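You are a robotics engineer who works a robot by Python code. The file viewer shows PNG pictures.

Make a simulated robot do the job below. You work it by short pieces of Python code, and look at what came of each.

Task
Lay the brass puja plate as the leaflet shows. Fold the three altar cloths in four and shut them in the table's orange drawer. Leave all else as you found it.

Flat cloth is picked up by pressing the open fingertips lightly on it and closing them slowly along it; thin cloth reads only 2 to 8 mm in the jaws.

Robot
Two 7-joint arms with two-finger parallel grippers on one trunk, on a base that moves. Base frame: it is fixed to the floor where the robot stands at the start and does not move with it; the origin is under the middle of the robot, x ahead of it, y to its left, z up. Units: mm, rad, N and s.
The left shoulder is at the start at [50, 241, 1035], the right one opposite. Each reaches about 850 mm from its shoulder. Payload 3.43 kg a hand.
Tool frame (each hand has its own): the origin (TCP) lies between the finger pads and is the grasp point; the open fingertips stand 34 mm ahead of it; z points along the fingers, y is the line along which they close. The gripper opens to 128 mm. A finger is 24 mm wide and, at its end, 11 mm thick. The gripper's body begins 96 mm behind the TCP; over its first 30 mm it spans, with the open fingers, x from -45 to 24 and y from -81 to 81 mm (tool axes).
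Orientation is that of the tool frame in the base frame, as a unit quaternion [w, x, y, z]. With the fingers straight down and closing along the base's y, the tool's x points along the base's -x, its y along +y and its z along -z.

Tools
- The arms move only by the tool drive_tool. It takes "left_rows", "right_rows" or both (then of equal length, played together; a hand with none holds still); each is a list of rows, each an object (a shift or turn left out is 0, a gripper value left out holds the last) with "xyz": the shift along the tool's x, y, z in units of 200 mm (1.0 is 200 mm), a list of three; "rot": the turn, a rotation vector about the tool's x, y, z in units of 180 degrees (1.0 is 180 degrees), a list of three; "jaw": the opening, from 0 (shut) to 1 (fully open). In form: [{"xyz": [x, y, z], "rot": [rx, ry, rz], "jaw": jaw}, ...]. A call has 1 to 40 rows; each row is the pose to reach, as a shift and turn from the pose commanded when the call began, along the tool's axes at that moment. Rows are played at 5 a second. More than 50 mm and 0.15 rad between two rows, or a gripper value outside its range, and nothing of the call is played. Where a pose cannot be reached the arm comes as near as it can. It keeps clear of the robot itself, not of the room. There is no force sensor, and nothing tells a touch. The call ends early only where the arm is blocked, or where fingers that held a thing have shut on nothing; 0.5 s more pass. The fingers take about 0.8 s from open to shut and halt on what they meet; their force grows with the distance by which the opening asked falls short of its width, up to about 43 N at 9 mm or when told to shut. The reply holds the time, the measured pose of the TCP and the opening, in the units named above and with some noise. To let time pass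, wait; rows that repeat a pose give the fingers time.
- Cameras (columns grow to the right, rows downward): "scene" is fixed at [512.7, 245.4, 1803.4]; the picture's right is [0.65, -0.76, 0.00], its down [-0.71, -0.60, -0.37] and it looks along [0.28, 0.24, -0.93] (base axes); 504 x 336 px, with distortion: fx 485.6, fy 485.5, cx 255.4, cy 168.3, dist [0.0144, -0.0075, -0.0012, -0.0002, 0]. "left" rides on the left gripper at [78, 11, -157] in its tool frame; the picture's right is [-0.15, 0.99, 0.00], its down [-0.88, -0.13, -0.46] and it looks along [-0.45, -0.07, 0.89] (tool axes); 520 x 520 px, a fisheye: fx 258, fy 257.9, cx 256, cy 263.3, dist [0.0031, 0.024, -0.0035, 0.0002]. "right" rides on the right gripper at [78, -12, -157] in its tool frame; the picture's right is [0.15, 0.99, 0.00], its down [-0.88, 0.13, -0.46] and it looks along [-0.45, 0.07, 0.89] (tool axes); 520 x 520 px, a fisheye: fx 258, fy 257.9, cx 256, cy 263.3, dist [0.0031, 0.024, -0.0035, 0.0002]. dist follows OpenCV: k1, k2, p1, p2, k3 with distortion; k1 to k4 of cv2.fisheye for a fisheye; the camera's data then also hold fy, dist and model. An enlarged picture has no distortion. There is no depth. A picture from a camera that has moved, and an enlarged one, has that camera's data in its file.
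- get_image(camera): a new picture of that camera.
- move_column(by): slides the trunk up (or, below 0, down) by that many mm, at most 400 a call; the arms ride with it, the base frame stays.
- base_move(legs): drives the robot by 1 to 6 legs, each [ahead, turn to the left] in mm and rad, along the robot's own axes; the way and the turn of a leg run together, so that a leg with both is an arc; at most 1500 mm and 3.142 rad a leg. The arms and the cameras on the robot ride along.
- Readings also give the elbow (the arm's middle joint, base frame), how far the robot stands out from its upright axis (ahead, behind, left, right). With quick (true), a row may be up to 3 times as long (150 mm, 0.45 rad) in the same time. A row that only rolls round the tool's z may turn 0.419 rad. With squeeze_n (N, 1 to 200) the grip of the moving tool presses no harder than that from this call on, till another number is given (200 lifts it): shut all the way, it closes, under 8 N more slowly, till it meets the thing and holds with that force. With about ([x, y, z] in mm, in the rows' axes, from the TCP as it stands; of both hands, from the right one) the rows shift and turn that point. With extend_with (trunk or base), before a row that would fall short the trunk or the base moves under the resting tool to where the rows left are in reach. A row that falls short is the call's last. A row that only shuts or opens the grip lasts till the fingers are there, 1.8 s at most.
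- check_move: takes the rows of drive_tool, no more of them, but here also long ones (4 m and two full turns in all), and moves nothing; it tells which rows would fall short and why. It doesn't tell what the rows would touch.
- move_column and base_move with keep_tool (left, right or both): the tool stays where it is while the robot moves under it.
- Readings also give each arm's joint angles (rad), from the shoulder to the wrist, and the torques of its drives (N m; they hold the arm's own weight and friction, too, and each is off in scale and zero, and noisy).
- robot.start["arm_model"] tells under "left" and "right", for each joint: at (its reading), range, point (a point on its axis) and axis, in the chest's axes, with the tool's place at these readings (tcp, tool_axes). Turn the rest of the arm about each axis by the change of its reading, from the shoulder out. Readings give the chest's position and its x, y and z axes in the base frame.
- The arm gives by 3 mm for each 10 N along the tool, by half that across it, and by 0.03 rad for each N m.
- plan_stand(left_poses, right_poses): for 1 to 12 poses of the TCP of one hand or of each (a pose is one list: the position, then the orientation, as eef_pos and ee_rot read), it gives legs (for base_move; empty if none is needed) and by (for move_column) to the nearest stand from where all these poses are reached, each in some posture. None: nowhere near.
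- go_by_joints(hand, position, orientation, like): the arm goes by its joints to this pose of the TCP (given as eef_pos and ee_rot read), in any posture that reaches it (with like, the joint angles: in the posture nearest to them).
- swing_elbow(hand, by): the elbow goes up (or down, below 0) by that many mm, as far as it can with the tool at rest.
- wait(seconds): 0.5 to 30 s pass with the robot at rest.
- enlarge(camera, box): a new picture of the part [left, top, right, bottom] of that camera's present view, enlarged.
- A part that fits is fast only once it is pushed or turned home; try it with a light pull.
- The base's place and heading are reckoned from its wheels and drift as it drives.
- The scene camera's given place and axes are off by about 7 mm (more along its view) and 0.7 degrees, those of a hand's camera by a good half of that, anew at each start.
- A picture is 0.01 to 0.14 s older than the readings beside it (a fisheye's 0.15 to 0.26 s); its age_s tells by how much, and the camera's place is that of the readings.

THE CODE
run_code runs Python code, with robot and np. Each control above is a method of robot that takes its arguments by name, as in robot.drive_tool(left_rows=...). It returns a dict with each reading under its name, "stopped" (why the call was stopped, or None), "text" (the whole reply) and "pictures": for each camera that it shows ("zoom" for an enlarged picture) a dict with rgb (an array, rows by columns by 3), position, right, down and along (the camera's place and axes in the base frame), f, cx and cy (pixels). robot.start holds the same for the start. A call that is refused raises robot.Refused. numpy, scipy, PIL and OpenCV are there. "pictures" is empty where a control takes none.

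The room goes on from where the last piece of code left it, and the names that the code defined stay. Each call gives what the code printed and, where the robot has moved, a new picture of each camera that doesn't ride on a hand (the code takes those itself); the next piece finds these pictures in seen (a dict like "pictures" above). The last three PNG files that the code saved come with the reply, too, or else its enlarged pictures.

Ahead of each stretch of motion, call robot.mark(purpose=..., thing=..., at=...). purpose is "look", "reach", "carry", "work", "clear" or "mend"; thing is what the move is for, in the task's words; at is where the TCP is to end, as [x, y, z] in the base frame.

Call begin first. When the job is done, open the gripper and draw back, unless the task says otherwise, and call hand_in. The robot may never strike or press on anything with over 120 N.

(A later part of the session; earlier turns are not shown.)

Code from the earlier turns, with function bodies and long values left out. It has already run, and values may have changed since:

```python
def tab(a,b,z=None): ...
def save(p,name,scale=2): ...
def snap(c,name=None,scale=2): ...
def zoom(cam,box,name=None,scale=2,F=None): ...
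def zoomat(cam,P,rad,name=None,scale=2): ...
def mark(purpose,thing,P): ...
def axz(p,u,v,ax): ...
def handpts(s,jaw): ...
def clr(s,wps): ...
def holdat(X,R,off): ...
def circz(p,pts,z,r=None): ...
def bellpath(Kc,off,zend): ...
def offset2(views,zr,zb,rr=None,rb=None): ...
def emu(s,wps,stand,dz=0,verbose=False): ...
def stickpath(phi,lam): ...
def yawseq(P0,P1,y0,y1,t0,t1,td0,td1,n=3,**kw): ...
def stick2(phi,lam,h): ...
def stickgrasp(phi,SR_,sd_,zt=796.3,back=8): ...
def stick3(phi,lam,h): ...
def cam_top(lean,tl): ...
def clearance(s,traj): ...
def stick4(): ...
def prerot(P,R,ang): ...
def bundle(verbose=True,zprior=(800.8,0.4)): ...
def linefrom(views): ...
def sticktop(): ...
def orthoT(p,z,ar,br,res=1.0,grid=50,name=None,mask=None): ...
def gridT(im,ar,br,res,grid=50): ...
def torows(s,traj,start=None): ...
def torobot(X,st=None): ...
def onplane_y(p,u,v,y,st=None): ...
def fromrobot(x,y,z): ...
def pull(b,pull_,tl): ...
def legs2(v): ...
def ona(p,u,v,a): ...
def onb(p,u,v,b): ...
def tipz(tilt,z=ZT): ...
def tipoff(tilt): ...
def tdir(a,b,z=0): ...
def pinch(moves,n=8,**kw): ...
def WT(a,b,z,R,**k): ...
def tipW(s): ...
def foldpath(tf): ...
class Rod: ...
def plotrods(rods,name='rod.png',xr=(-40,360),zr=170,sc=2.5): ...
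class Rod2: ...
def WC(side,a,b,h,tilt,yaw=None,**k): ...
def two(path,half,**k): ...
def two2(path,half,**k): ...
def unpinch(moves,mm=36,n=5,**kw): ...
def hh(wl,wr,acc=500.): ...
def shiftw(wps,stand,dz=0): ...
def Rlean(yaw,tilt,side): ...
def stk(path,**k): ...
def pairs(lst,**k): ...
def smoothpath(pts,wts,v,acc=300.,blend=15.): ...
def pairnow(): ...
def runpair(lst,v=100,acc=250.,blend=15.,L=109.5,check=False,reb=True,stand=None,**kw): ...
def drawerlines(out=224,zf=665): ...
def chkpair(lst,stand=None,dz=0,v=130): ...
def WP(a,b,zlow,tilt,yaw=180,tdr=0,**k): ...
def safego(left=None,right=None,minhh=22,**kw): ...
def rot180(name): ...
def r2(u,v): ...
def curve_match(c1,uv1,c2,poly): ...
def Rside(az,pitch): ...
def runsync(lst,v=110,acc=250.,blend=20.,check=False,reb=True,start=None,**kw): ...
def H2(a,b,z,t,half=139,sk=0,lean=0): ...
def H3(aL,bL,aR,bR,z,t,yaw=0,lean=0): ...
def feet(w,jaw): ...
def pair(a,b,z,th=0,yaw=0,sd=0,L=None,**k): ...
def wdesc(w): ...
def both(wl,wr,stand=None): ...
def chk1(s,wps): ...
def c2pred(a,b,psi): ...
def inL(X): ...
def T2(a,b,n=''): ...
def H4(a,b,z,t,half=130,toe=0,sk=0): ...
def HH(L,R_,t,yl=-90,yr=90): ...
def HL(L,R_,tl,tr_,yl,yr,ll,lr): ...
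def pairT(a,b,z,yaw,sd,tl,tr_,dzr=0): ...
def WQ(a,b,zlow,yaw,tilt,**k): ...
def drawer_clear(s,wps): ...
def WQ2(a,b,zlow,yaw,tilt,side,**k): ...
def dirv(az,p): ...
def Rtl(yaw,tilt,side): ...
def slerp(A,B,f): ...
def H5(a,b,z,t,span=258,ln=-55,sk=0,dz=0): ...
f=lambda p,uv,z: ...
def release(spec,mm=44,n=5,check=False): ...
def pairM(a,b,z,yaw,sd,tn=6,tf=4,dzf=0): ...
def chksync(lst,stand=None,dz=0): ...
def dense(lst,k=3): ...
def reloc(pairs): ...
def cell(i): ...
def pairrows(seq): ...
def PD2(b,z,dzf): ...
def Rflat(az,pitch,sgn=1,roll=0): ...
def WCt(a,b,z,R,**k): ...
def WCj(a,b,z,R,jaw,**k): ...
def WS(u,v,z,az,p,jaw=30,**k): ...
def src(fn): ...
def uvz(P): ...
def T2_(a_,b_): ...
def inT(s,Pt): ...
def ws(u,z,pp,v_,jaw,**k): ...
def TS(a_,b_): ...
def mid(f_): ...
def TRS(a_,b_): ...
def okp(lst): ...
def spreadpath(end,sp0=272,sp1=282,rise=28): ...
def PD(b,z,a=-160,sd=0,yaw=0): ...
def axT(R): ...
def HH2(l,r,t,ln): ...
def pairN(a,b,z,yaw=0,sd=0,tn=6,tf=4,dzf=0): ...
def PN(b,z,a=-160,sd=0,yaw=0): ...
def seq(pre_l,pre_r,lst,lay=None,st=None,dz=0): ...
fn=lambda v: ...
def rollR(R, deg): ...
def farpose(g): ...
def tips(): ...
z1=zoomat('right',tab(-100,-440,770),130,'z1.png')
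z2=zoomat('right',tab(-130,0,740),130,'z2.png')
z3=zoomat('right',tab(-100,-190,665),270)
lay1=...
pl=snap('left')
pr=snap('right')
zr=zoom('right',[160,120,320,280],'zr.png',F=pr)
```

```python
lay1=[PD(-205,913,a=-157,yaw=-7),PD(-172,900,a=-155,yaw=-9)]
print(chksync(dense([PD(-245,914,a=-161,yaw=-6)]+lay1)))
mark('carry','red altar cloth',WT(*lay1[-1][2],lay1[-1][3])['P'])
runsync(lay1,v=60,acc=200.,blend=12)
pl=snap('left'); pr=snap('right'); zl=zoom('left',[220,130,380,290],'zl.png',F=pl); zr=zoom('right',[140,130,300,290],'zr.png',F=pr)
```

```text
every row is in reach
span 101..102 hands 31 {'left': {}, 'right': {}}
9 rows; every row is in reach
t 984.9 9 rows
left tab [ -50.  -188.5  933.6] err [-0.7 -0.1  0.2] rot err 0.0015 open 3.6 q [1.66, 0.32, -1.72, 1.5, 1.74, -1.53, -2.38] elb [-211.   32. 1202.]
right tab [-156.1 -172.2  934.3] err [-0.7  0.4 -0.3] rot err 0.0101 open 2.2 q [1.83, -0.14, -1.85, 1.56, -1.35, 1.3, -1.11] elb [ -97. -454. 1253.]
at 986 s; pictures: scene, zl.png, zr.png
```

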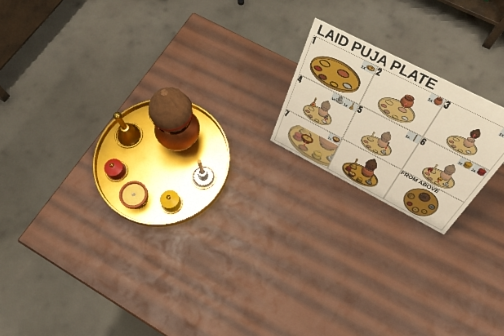

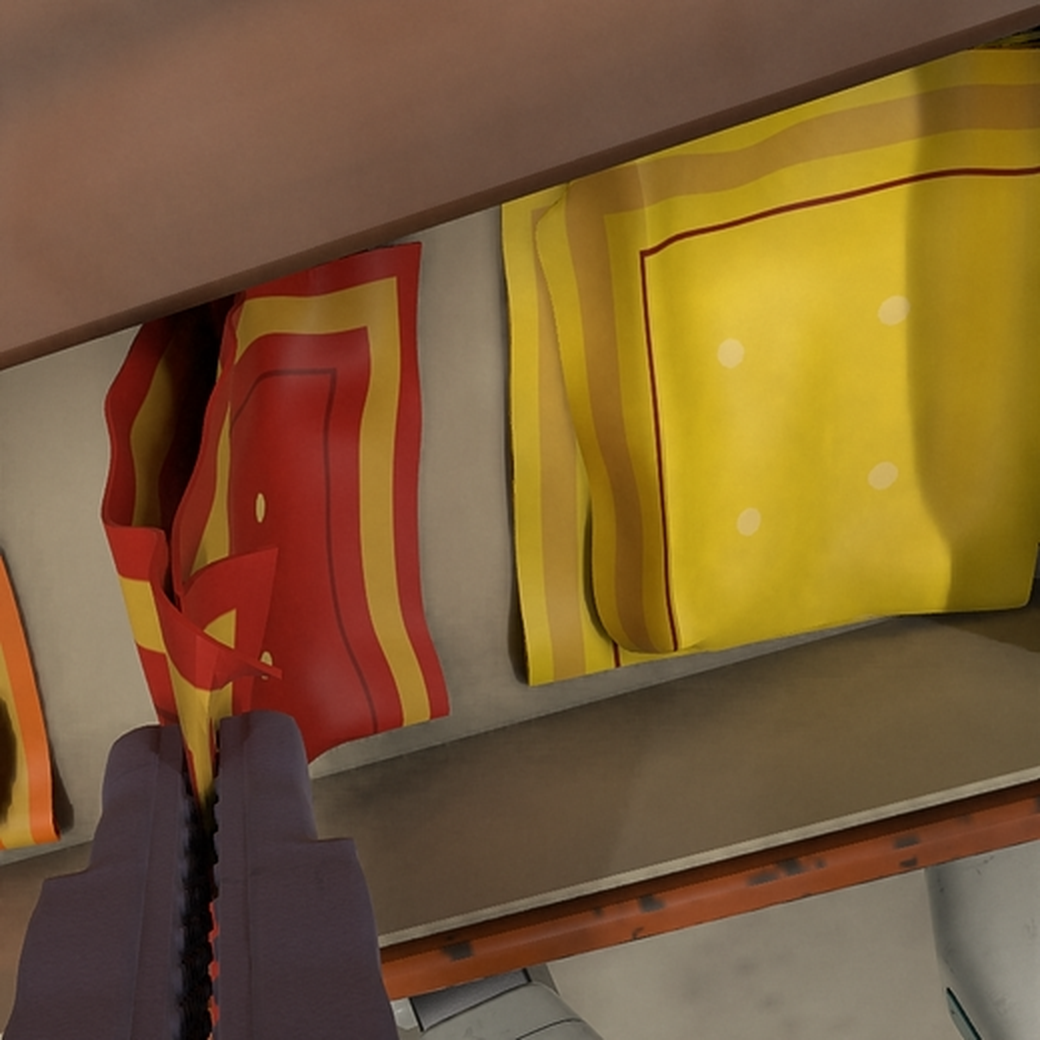

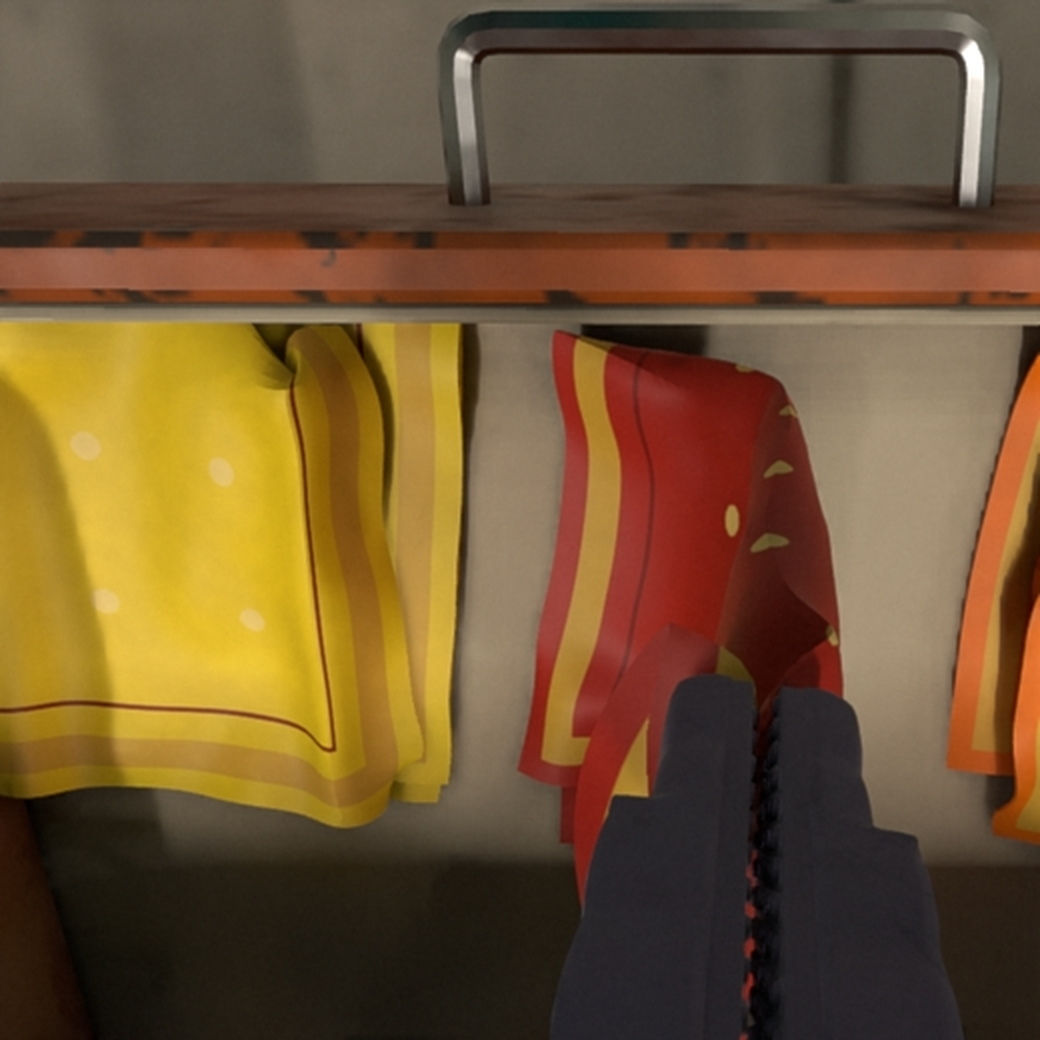

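```python
for nm,a_,b_ in [('L2 corner',(421,242),(518,771)),('stripe out',(398,277),(541,760)),('stripe in',(368,328),(573,735)),('dot2',(266,660),(732,520)),('tube',(448,715),(556,332)),('tube stripe',(428,720),(577,340)),('yline',(642,252),(333,750))]: print(nm,T2_(a_,b_))
for z in (662.5,668): print('L1',f(zr,(561,842),z))
print([f(zr,uv,z).tolist() for uv,z in [((745,369),690),((788,411),735),((778,467),790),((768,542),840)]])
print(tipW('left'),tipW('right'))
```

```text
L2 corner (array([ -37.1, -254.1,  667.4]), 0.3)
stripe out (array([ -43. , -245.7,  671.2]), 0.2)
stripe in (array([ -52.7, -234.5,  673.3]), 0.1)
dot2 (array([-128.3, -182.1,  696.3]), 0.3)
tube (array([-173.9, -229.9,  675.4]), 0.3)
tube stripe (array([-172.3, -223.6,  678.1]), 0.6)
yline (array([ -53.3, -306.7,  685.6]), 0.6)
L1 [  -8.  -243.3  662.5]
L1 [ -11.1 -242.3  668. ]
[[-167.1, -178.6, 690.0], [-166.3, -167.3, 735.0], [-167.4, -169.5, 790.0], [-167.4, -171.1, 840.0]]
[ -53.54195968 -187.95808417  899.79085721] [-154.11509449 -172.41545945  900.3614155 ]
at 986 s; pictures: none, as the robot has not moved
```

```python
lay2=[PD(-153,857,a=-153,yaw=-8),PD(-120,813,a=-150,yaw=-7),PD(-110,780,a=-149,yaw=-7)]
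print(chksync(dense([PD(-172,900,a=-155,yaw=-9)]+lay2)),{s:drawer_clear(s,[WT(*x[k],x[k+1]) for x in lay2]) for s,k in(('left',0),('right',2))})
fin=[PD(-118,757,a=-150,yaw=-7),PD(-148,725,a=-150,yaw=-7),PD(-175,696,a=-152,yaw=-7),PD(-191,667,a=-154,yaw=-7),PD(-215,667,a=-157,yaw=-7)]
print(chksync(dense([PD(-172,900,a=-155,yaw=-9)]+lay2+fin)),{s:drawer_clear(s,[WT(*x[k],x[k+1]) for x in lay2+fin]) for s,k in(('left',0),('right',2))})
```

```text
right hand would fall short: row 9, 10 (row 9: the arm would meet the robot's body; short by 7.0 mm and 0.0 rad; no clear posture reaches the last pose from here; it does {'left': {'top': (26.0, 4), 'front': (128.0, 4), 'lwall': (164.3, 4), 'rwall': (253.2, 0)}, 'right': {'top': (129.8, 4), 'front': (29.0, 4), 'lwall': (151.7, 4), 'rwall': (266.9, 4)}}
right hand would fall short: row 9, 10, 11, 12, 13 (row 9: the arm would meet the robot's body; short by 7.0 mm and 0.0 rad; another posture of the arm reaches the last p {'left': {'top': (0.9, 7), 'front': (97.9, 8), 'lwall': (162.1, 4), 'rwall': (107.7, 8)}, 'right': {'top': (101.1, 6), 'front': (11.9, 8), 'lwall': (149.8, 5), 'rwall': (121.1, 8)}}
at 986 s; pictures: scene
```

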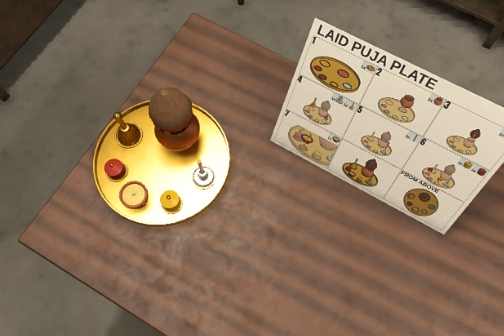

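```python
def PQ(b,z,a=-158,yaw=-7,hy=-2,tn=4,tf=5):
    p=pairM(a,b,z,yaw,0,tn,tf); q=pairM(a,b,z,hy,0,tn,tf); return (p[0],q[1],p[2],q[3])
lay2=[PQ(-152,857,a=-153,yaw=-8,hy=-6),PQ(-126,815,a=-151,hy=-4),PQ(-122,780,a=-151,hy=-3)]
fin=[PQ(-128,755,a=-152),PQ(-152,722,a=-154),PQ(-176,695,a=-156),PQ(-191,667,a=-158),PQ(-215,667,a=-159)]
print(chksync(dense([PD(-172,900,a=-155,yaw=-9)]+lay2+fin)),{s:drawer_clear(s,[WT(*x[k],x[k+1]) for x in lay2+fin]) for s,k in(('left',0),('right',2))})
print(runsync(lay2+fin,v=70,acc=200.,blend=15,check=True))
```

```text
every row is in reach {'left': {'top': (13.1, 7), 'front': (100.0, 8), 'lwall': (164.8, 5), 'rwall': (110.6, 8)}, 'right': {'top': (113.8, 7), 'front': (9.8, 8), 'lwall': (152.6, 5), 'rwall': (124.0, 8)}}
span 102..102 hands 33 {'left': {'table': 31.5}, 'right': {}}
24 rows; every row is in reach
True
at 986 s; pictures: scene
```

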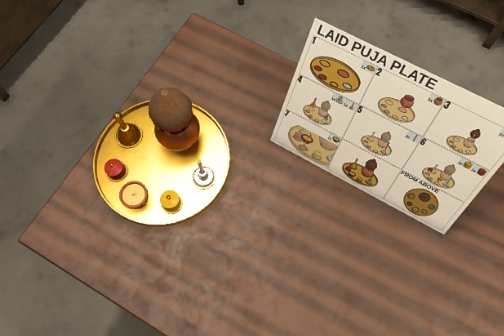

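```python
mark('work','red altar cloth',WT(*lay2[-1][2],lay2[-1][3])['P'])
runsync(lay2,v=70,acc=200.,blend=15)
pl=snap('left'); pr=snap('right'); zl=zoom('left',[170,130,430,390],'zl.png',F=pl); zr=zoom('right',[90,130,350,390],'zr.png',F=pr)
```

```text
span 102..102 hands 33 {'left': {}, 'right': {}}
12 rows; every row is in reach
t 989.4 12 rows
left tab [ -46.4 -134.5  813.9] err [-0.4 -0.1 -0. ] rot err 0.0071 open 3.6 q [1.44, 0.41, -1.82, 1.43, 1.55, -1.33, -2.41] elb [-226.   55. 1142.]
right tab [-152.9 -121.9  813.7] err [-0.5 -0.   0.2] rot err 0.0114 open 2.2 q [1.29, -0.29, -1.72, 1.2, -1.86, 1.43, -1.3] elb [-123. -416. 1101.]
at 990 s; pictures: scene, zl.png, zr.png
```

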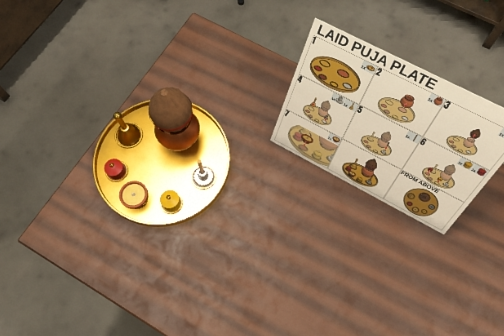

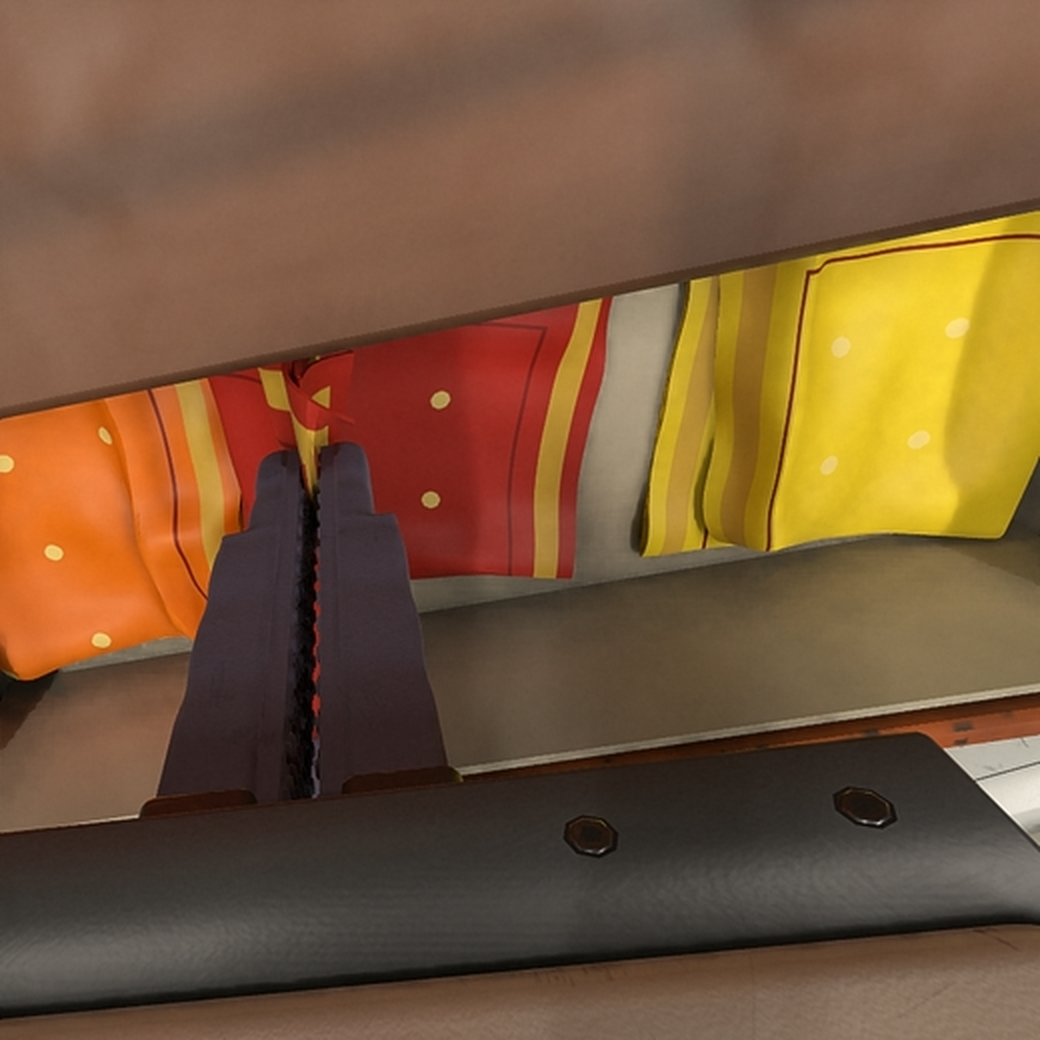

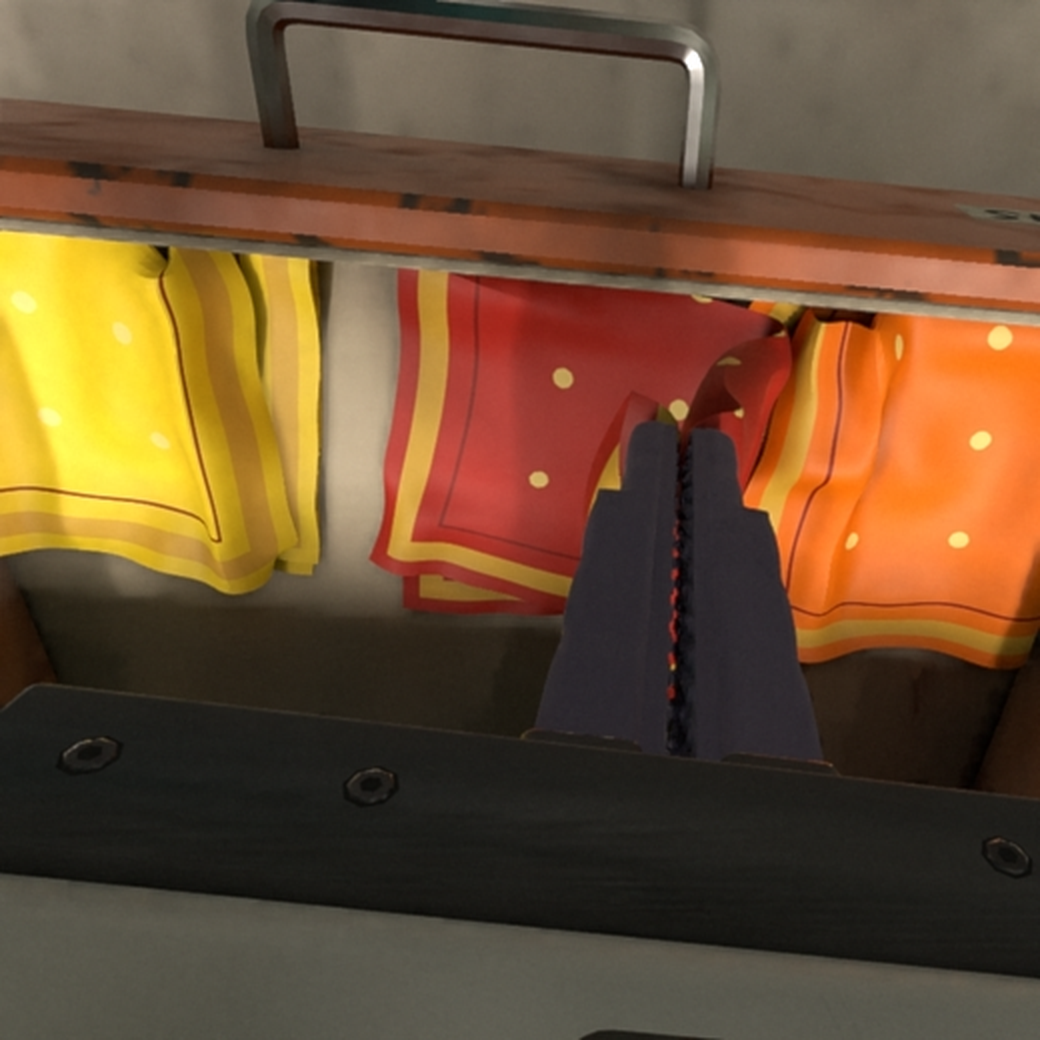

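```python
for nm,a_,b_ in [('line',(545,327),(441,525)),('dot1',(440,400),(539,480)),('dot2',(431,499),(562,378))]: print(nm,T2_(a_,b_))
print('L2 corner',f(zr,(370,558),668),'L1',f(zr,(404,608),662.5),'L1 far edge',f(zr,(560,614),662.5),'L2 far edge',f(zr,(565,600),664))
print('tube end',f(zl,(572,577),672),f(zl,(480,575),672),f(zl,(420,578),672),'edge',[f(zl,uv,667).tolist() for uv in [(577,500),(595,400),(610,300)]])
print('elbow',f(zr,(792,340),690),f(zr,(775,420),690),f(zl,(210,380),685),f(zl,(240,500),685), 'dot3',f(zr,(679,410),668), f(zr,(702,297),675))
```

```text
line (array([ -59.9, -219.6,  669.4]), 0.1)
dot1 (array([ -83. , -177.8,  664.6]), 0.4)
dot2 (array([-128.4, -168.4,  663.5]), 0.5)
L2 corner [ -39.  -252.9  668. ] L1 [  -8.4 -242.7  662.5] L1 far edge [ -11.8 -169.6  662.5] L2 far edge [ -21.2 -167.1  664. ]
tube end [-176.8 -224.3  672. ] [-166.9 -183.8  672. ] [-162.9 -157.2  672. ] edge [[-140.0, -229.2, 667.0], [-94.8, -237.9, 667.0], [-55.5, -244.4, 667.0]]
elbow [-159.4  -85.   690. ] [-129.2  -86.7  690. ] [-48.3 -93.8 685. ] [-99.8 -91.4 685. ] dot3 [-121. -122.  668.] [-167.6 -117.3  675. ]
at 990 s; pictures: none, as the robot has not moved
```

```python
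fin=[PQ(-128,755,a=-151,yaw=-7),PQ(-152,722,a=-152,yaw=-7.5),PQ(-176,696,a=-154,yaw=-8),PQ(-192.5,679,a=-156,yaw=-8.5,hy=-3)]
print(chksync(dense([lay2[-1]]+fin)),{s:drawer_clear(s,[WT(*x[k],x[k+1]) for x in fin+[PQ(-192.5,667,a=-156,yaw=-8.5,hy=-3),PQ(-213,667,a=-157,yaw=-8.5,hy=-3)]]) for s,k in(('left',0),('right',2))})
mark('work','red altar cloth',WT(*fin[-1][2],fin[-1][3])['P'])
runsync(fin,v=65,acc=200.,blend=12)
pl=snap('left'); pr=snap('right'); zl=zoom('left',[110,160,370,420],'zl.png',F=pl); zr=zoom('right',[150,140,410,400],'zr.png',F=pr)
```

```text
every row is in reach {'left': {'top': (10.1, 4), 'front': (100.3, 5), 'lwall': (164.1, 1), 'rwall': (109.4, 5)}, 'right': {'top': (110.4, 4), 'front': (11.5, 5), 'lwall': (153.2, 1), 'rwall': (125.4, 5)}}
span 102..102 hands 33 {'left': {'table': 43.5}, 'right': {}}
13 rows; every row is in reach
t 992.5 13 rows
left tab [ -51.9 -207.6  712.8] err [-0.2 -0.2  0.1] rot err 0.005 open 3.6 q [1.25, 0.17, -1.88, 1.2, 1.45, -1.19, -2.34] elb [-207.  -15. 1079.]
right tab [-158.1 -191.6  713.3] err [-0.2 -0.8 -0.4] rot err 0.0066 open 2.2 q [1.15, -0.1, -1.89, 1.35, -2.01, 1.26, -1.24] elb [-112. -470. 1053.]
at 993 s; pictures: scene, zl.png, zr.png
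```

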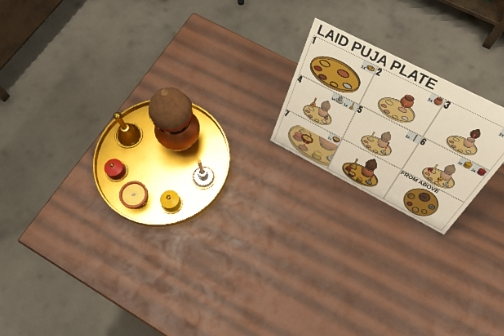

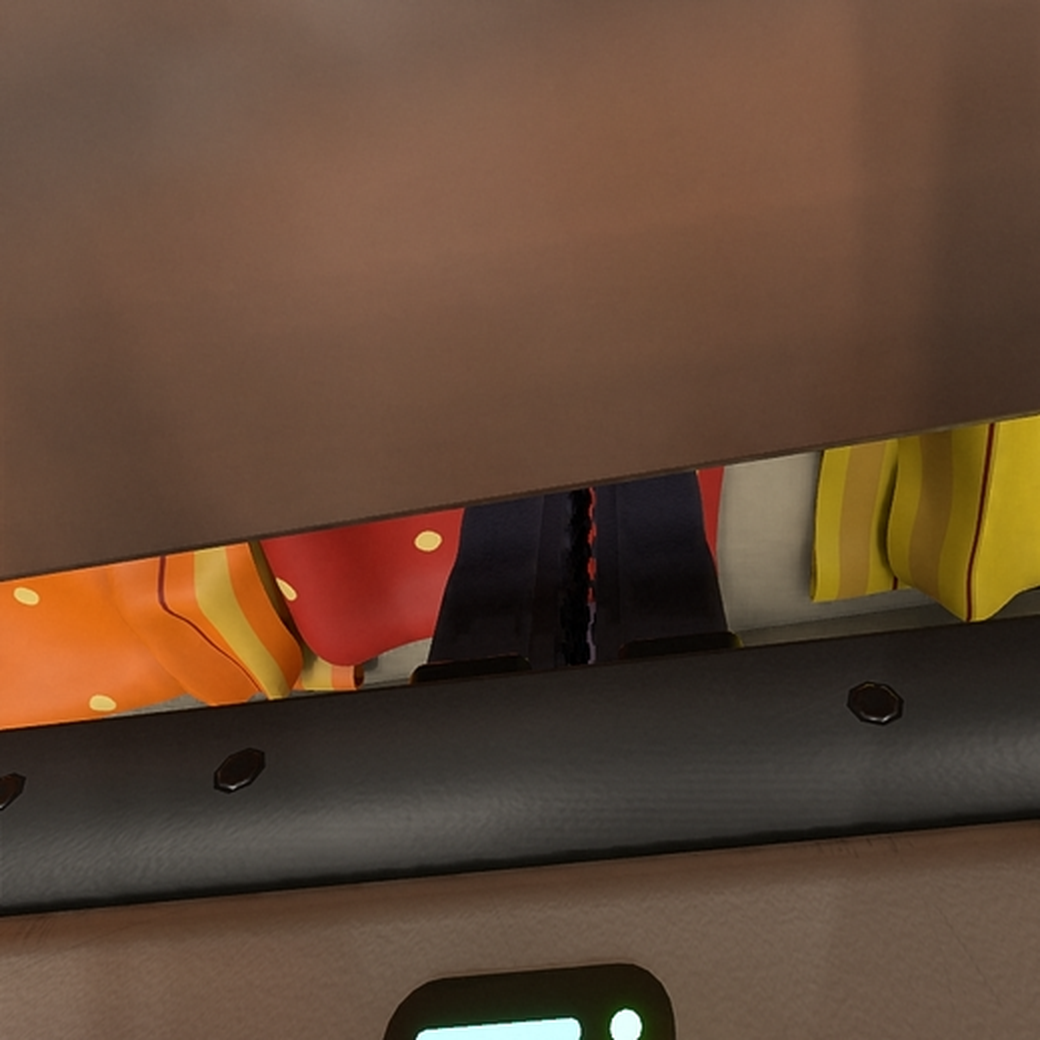

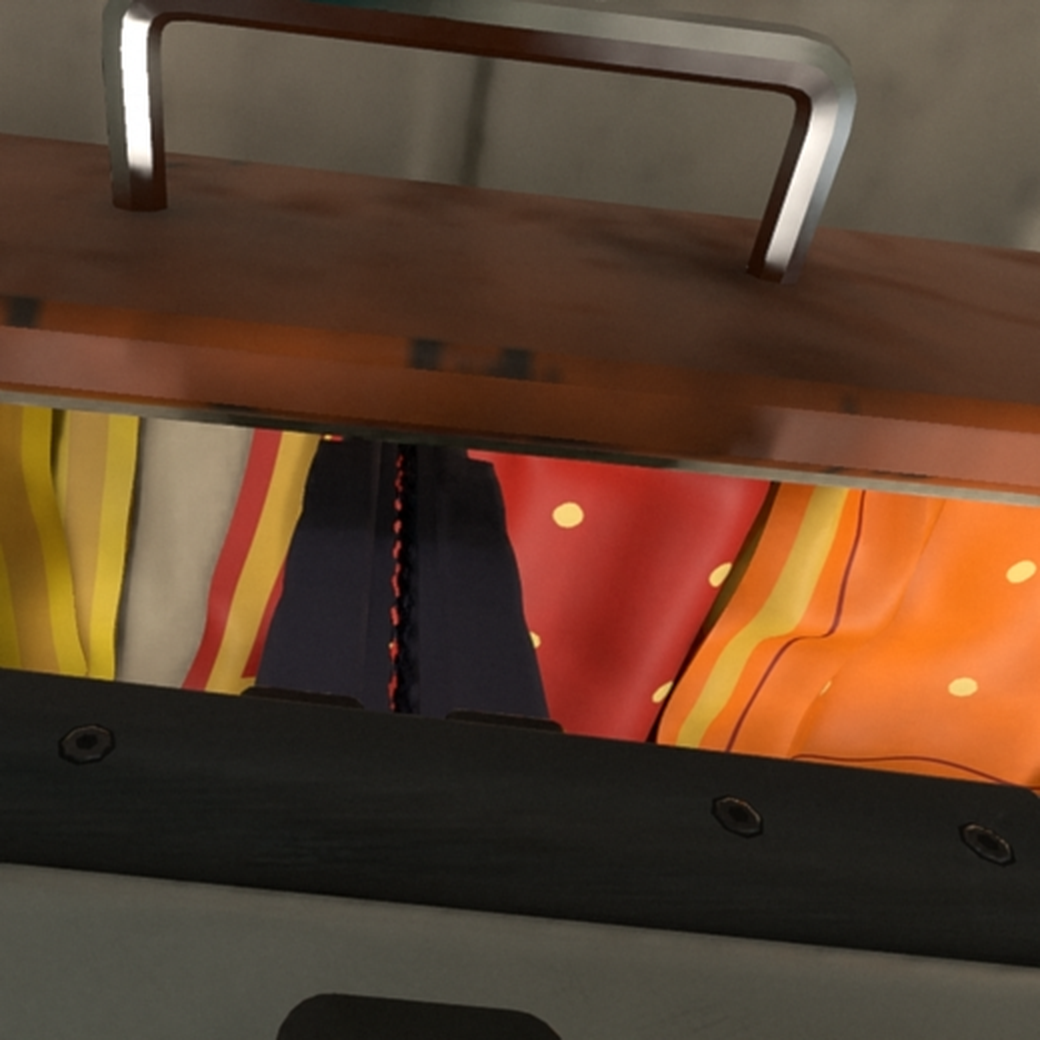

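```python
print('dot109',T2_((428,541),(568,515)),'mid',T2_((286,590),(721,574)))
print('lower edge',f(zr,(253,430),666),f(zr,(185,687),668),f(zl,(722,480),666),f(zl,(719,560),668))
print('fold',f(zr,(772,484),672),f(zr,(650,735),672),f(zl,(325,655),680))
print(tipW('left'),tipW('right'))
```

```text
dot109 (array([-122.6, -139.4,  664.8]), 0.6) mid (array([-118.4,  -98.4,  681.7]), 0.5)
lower edge [-141.7 -231.   666. ] [ -44.9 -252.8  668. ] [-116.5 -234.2  666. ] [-147.3 -229.3  668. ]
fold [-143.1  -89.   672. ] [-44.  -97.5 672. ] [-150.7  -97.3  680. ]
[ -54.93023097 -207.38440367  678.93204082] [-155.72466947 -191.54621969  679.37967114]
at 993 s; pictures: none, as the robot has not moved
```

```python
q=PQ(-192,667.2,a=-156,yaw=-8.5,hy=-3)
wl=[WT(*q[0],q[1],v=25,blend=0)]; wr=[WT(*q[2],q[3],v=25,blend=0)]
mark('work','red altar cloth',wr[-1]['P'])
r=safego(left=wl,right=wr,acc=150.)
print(tipW('left'),tipW('right'))
mv={'left':tdir(-1.2,-19,-0.5),'right':tdir(-1.2,-19,0.3)}
up=[PQ(-211.5,692,a=-157,yaw=-8.5,hy=-3),PQ(-214,790,a=-156,yaw=-7,hy=-3),PQ(-222,895,a=-154,yaw=-4,hy=-3)]
mark('clear','red altar cloth',WT(*up[-1][2],up[-1][3])['P'])
r=unpinch(mv,mm=43,n=7)
print(tipW('left'),tipW('right'))
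runsync(up,v=120,blend=15)
pl=snap('left'); pr=snap('right','R.png'); zl=zoom('left',[170,140,350,320],'zl.png',F=pl); zr=zoom('right',[180,130,360,310],'zr.png',F=pr)
```

```text
3 rows; every row is in reach
t 993.5 3 rows
left tab [ -52.3 -207.7  701.9] err [ 0.   0.5 -0.8] rot err 0.0063 open 3.6 q [1.24, 0.16, -1.9, 1.17, 1.46, -1.16, -2.36] elb [-208.  -18. 1076.]
right tab [-157.9 -192.2  702.2] err [-0.5  0.3 -1.1] rot err 0.0053 open 2.2 q [1.13, -0.12, -1.9, 1.32, -2.02, 1.24, -1.25] elb [-116. -468. 1048.]
[ -55.2097349  -207.73203211  668.02735788] [-155.64371498 -192.37314948  668.27865264]
t 1000.4 8 rows
left tab [ -52.8 -226.7  702. ] err [-0.6  0.3 -1.4] rot err 0.0063 open 42.7 q [1.23, 0.12, -1.9, 1.15, 1.45, -1.17, -2.33] elb [-205.  -32. 1073.]
right tab [-161.4 -211.3  701.1] err [1.8 0.7 0.3] rot err 0.0052 open 42.7 q [1.14, -0.05, -1.92, 1.41, -2.04, 1.24, -1.21] elb [-108. -484. 1048.]
[ -55.65009142 -226.55971863  668.12051844] [-159.04291127 -211.33440207  667.18388063]
span 102..104 hands 33 {'left': {'table': 37.1}, 'right': {}}
13 rows; every row is in reach
t 1003.4 13 rows
left tab [ -49.8 -228.8  928.7] err [ 0.6 -0.4  0.2] rot err 0.0075 open 42.7 q [1.62, 0.24, -1.7, 1.48, 1.7, -1.51, -2.21] elb [-198.    9. 1195.]
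right tab [-155.8 -220.8  929.3] err [-0.4 -1.1 -0.4] rot err 0.0086 open 42.7 q [1.51, 0.04, -1.57, 1.76, -1.69, 1.62, -1.14] elb [ -69. -506. 1162.]
at 1003 s; pictures: scene, R.png, zl.png, zr.png
```

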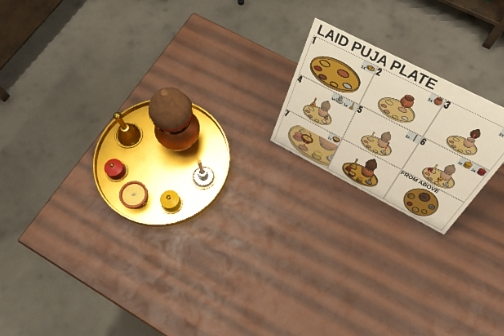

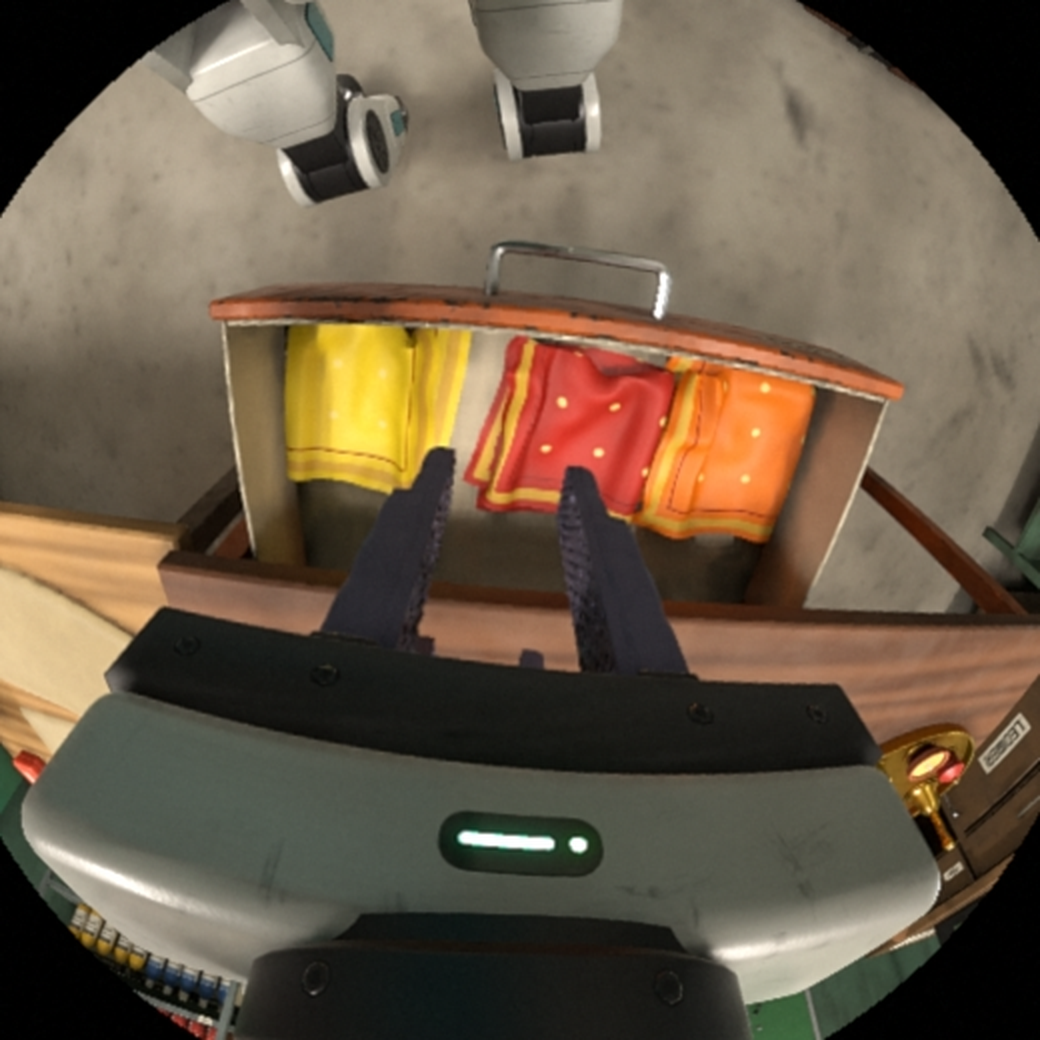

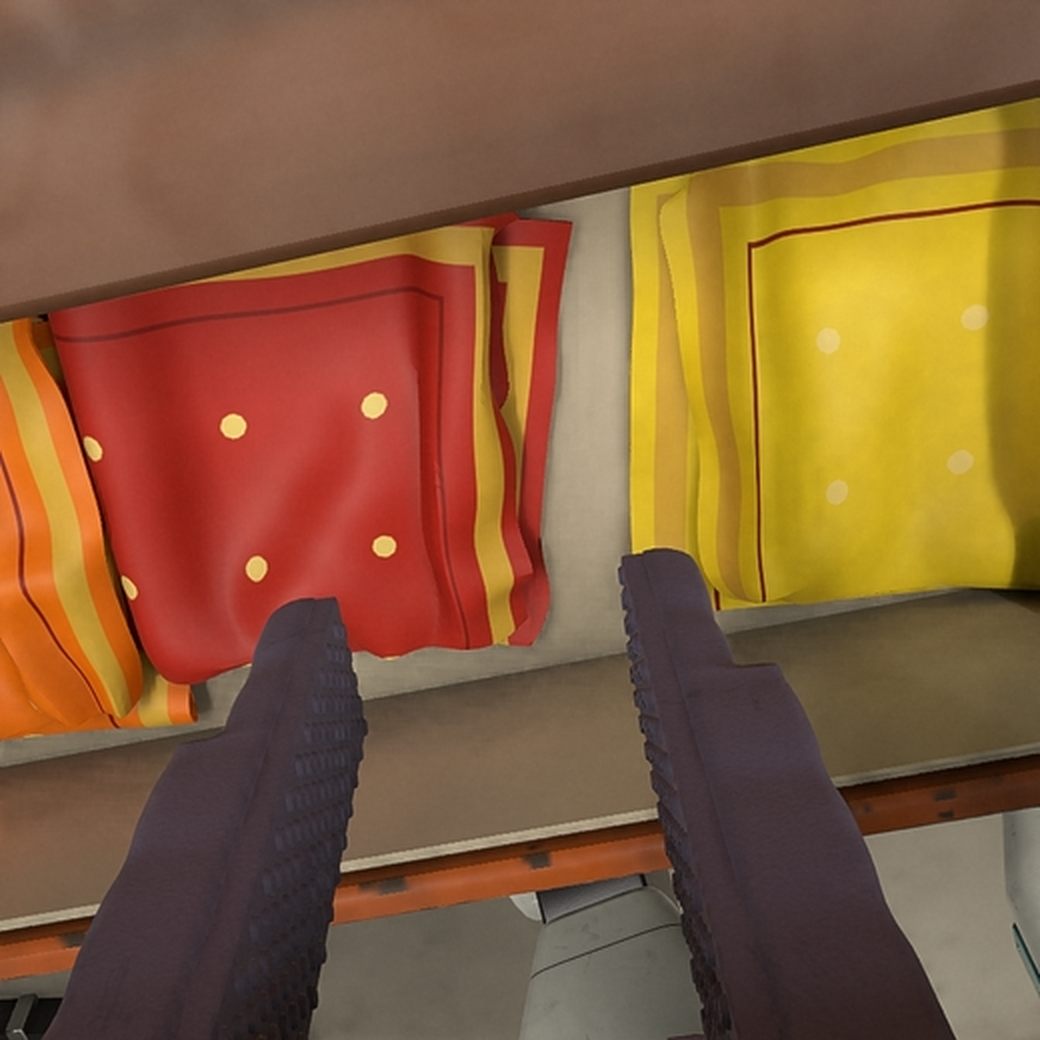

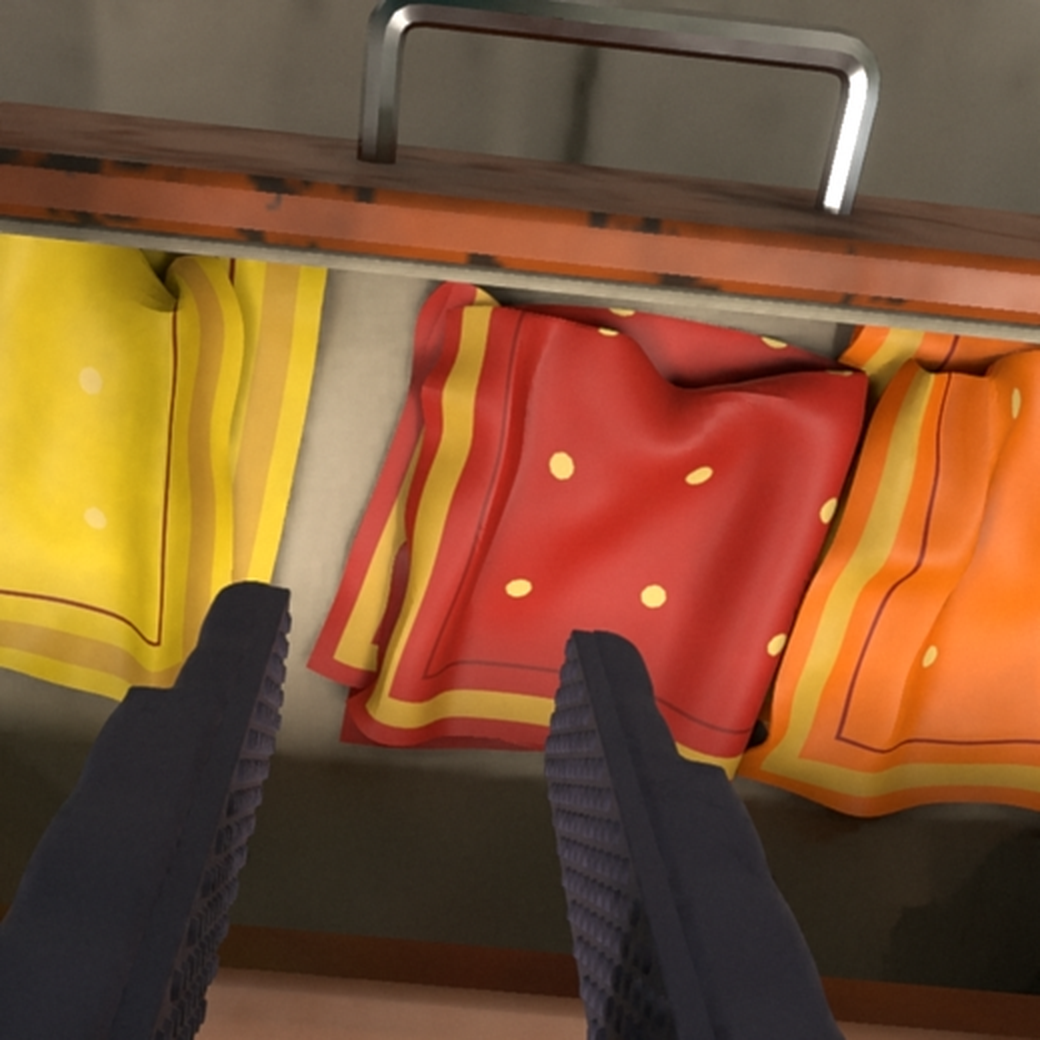

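```python
for nm,a_,b_ in [('L4 line',(442,298),(426,676)),('L4 stripe in',(474,266),(389,697)),('L2 corner',(572,221),(307,665)),('dot1',(374,405),(518,588)),('dot2',(384,546),(561,465)),('dot3',(233,426),(653,596)),('dot4',(256,569),(699,475)),('tube top',(512,643),(462,308)),('tube low',(531,643),(470,286))]: print(nm,T2_(a_,b_))
print('L1',f(zr,(340,740),662.5),'L4 corner',f(zl,(517,213),668),f(zl,(517,213),675))
zA=zoomat('right',tab(-95,-165,670),115,'a.png'); zB=zoomat('right',tab(-95,-20,670),115,'b.png'); zC=zoomat('left',tab(-95,-20,670),115,'c.png')
```

```text
L4 line (array([ -49.8, -216.5,  685. ]), 0.2)
L4 stripe in (array([ -42.2, -228. ,  688.3]), 0.2)
L2 corner (array([ -40.5, -258.3,  666.2]), 0.2)
dot1 (array([ -80.2, -187.8,  673.9]), 0.3)
dot2 (array([-125. , -180. ,  679.6]), 0.4)
dot3 (array([ -79.3, -141. ,  667.6]), 0.3)
dot4 (array([-125.2, -135.8,  676.9]), 0.3)
tube top (array([-169.1, -215. ,  680.3]), 1.4)
tube low (array([-174.4, -216.9,  672.7]), 2.5)
L1 [  -9.2 -245.2  662.5] L4 corner [ -34.5 -242.5  668. ] [ -33.2 -242.6  675. ]
at 1003 s; pictures: a.png, b.png, c.png
```

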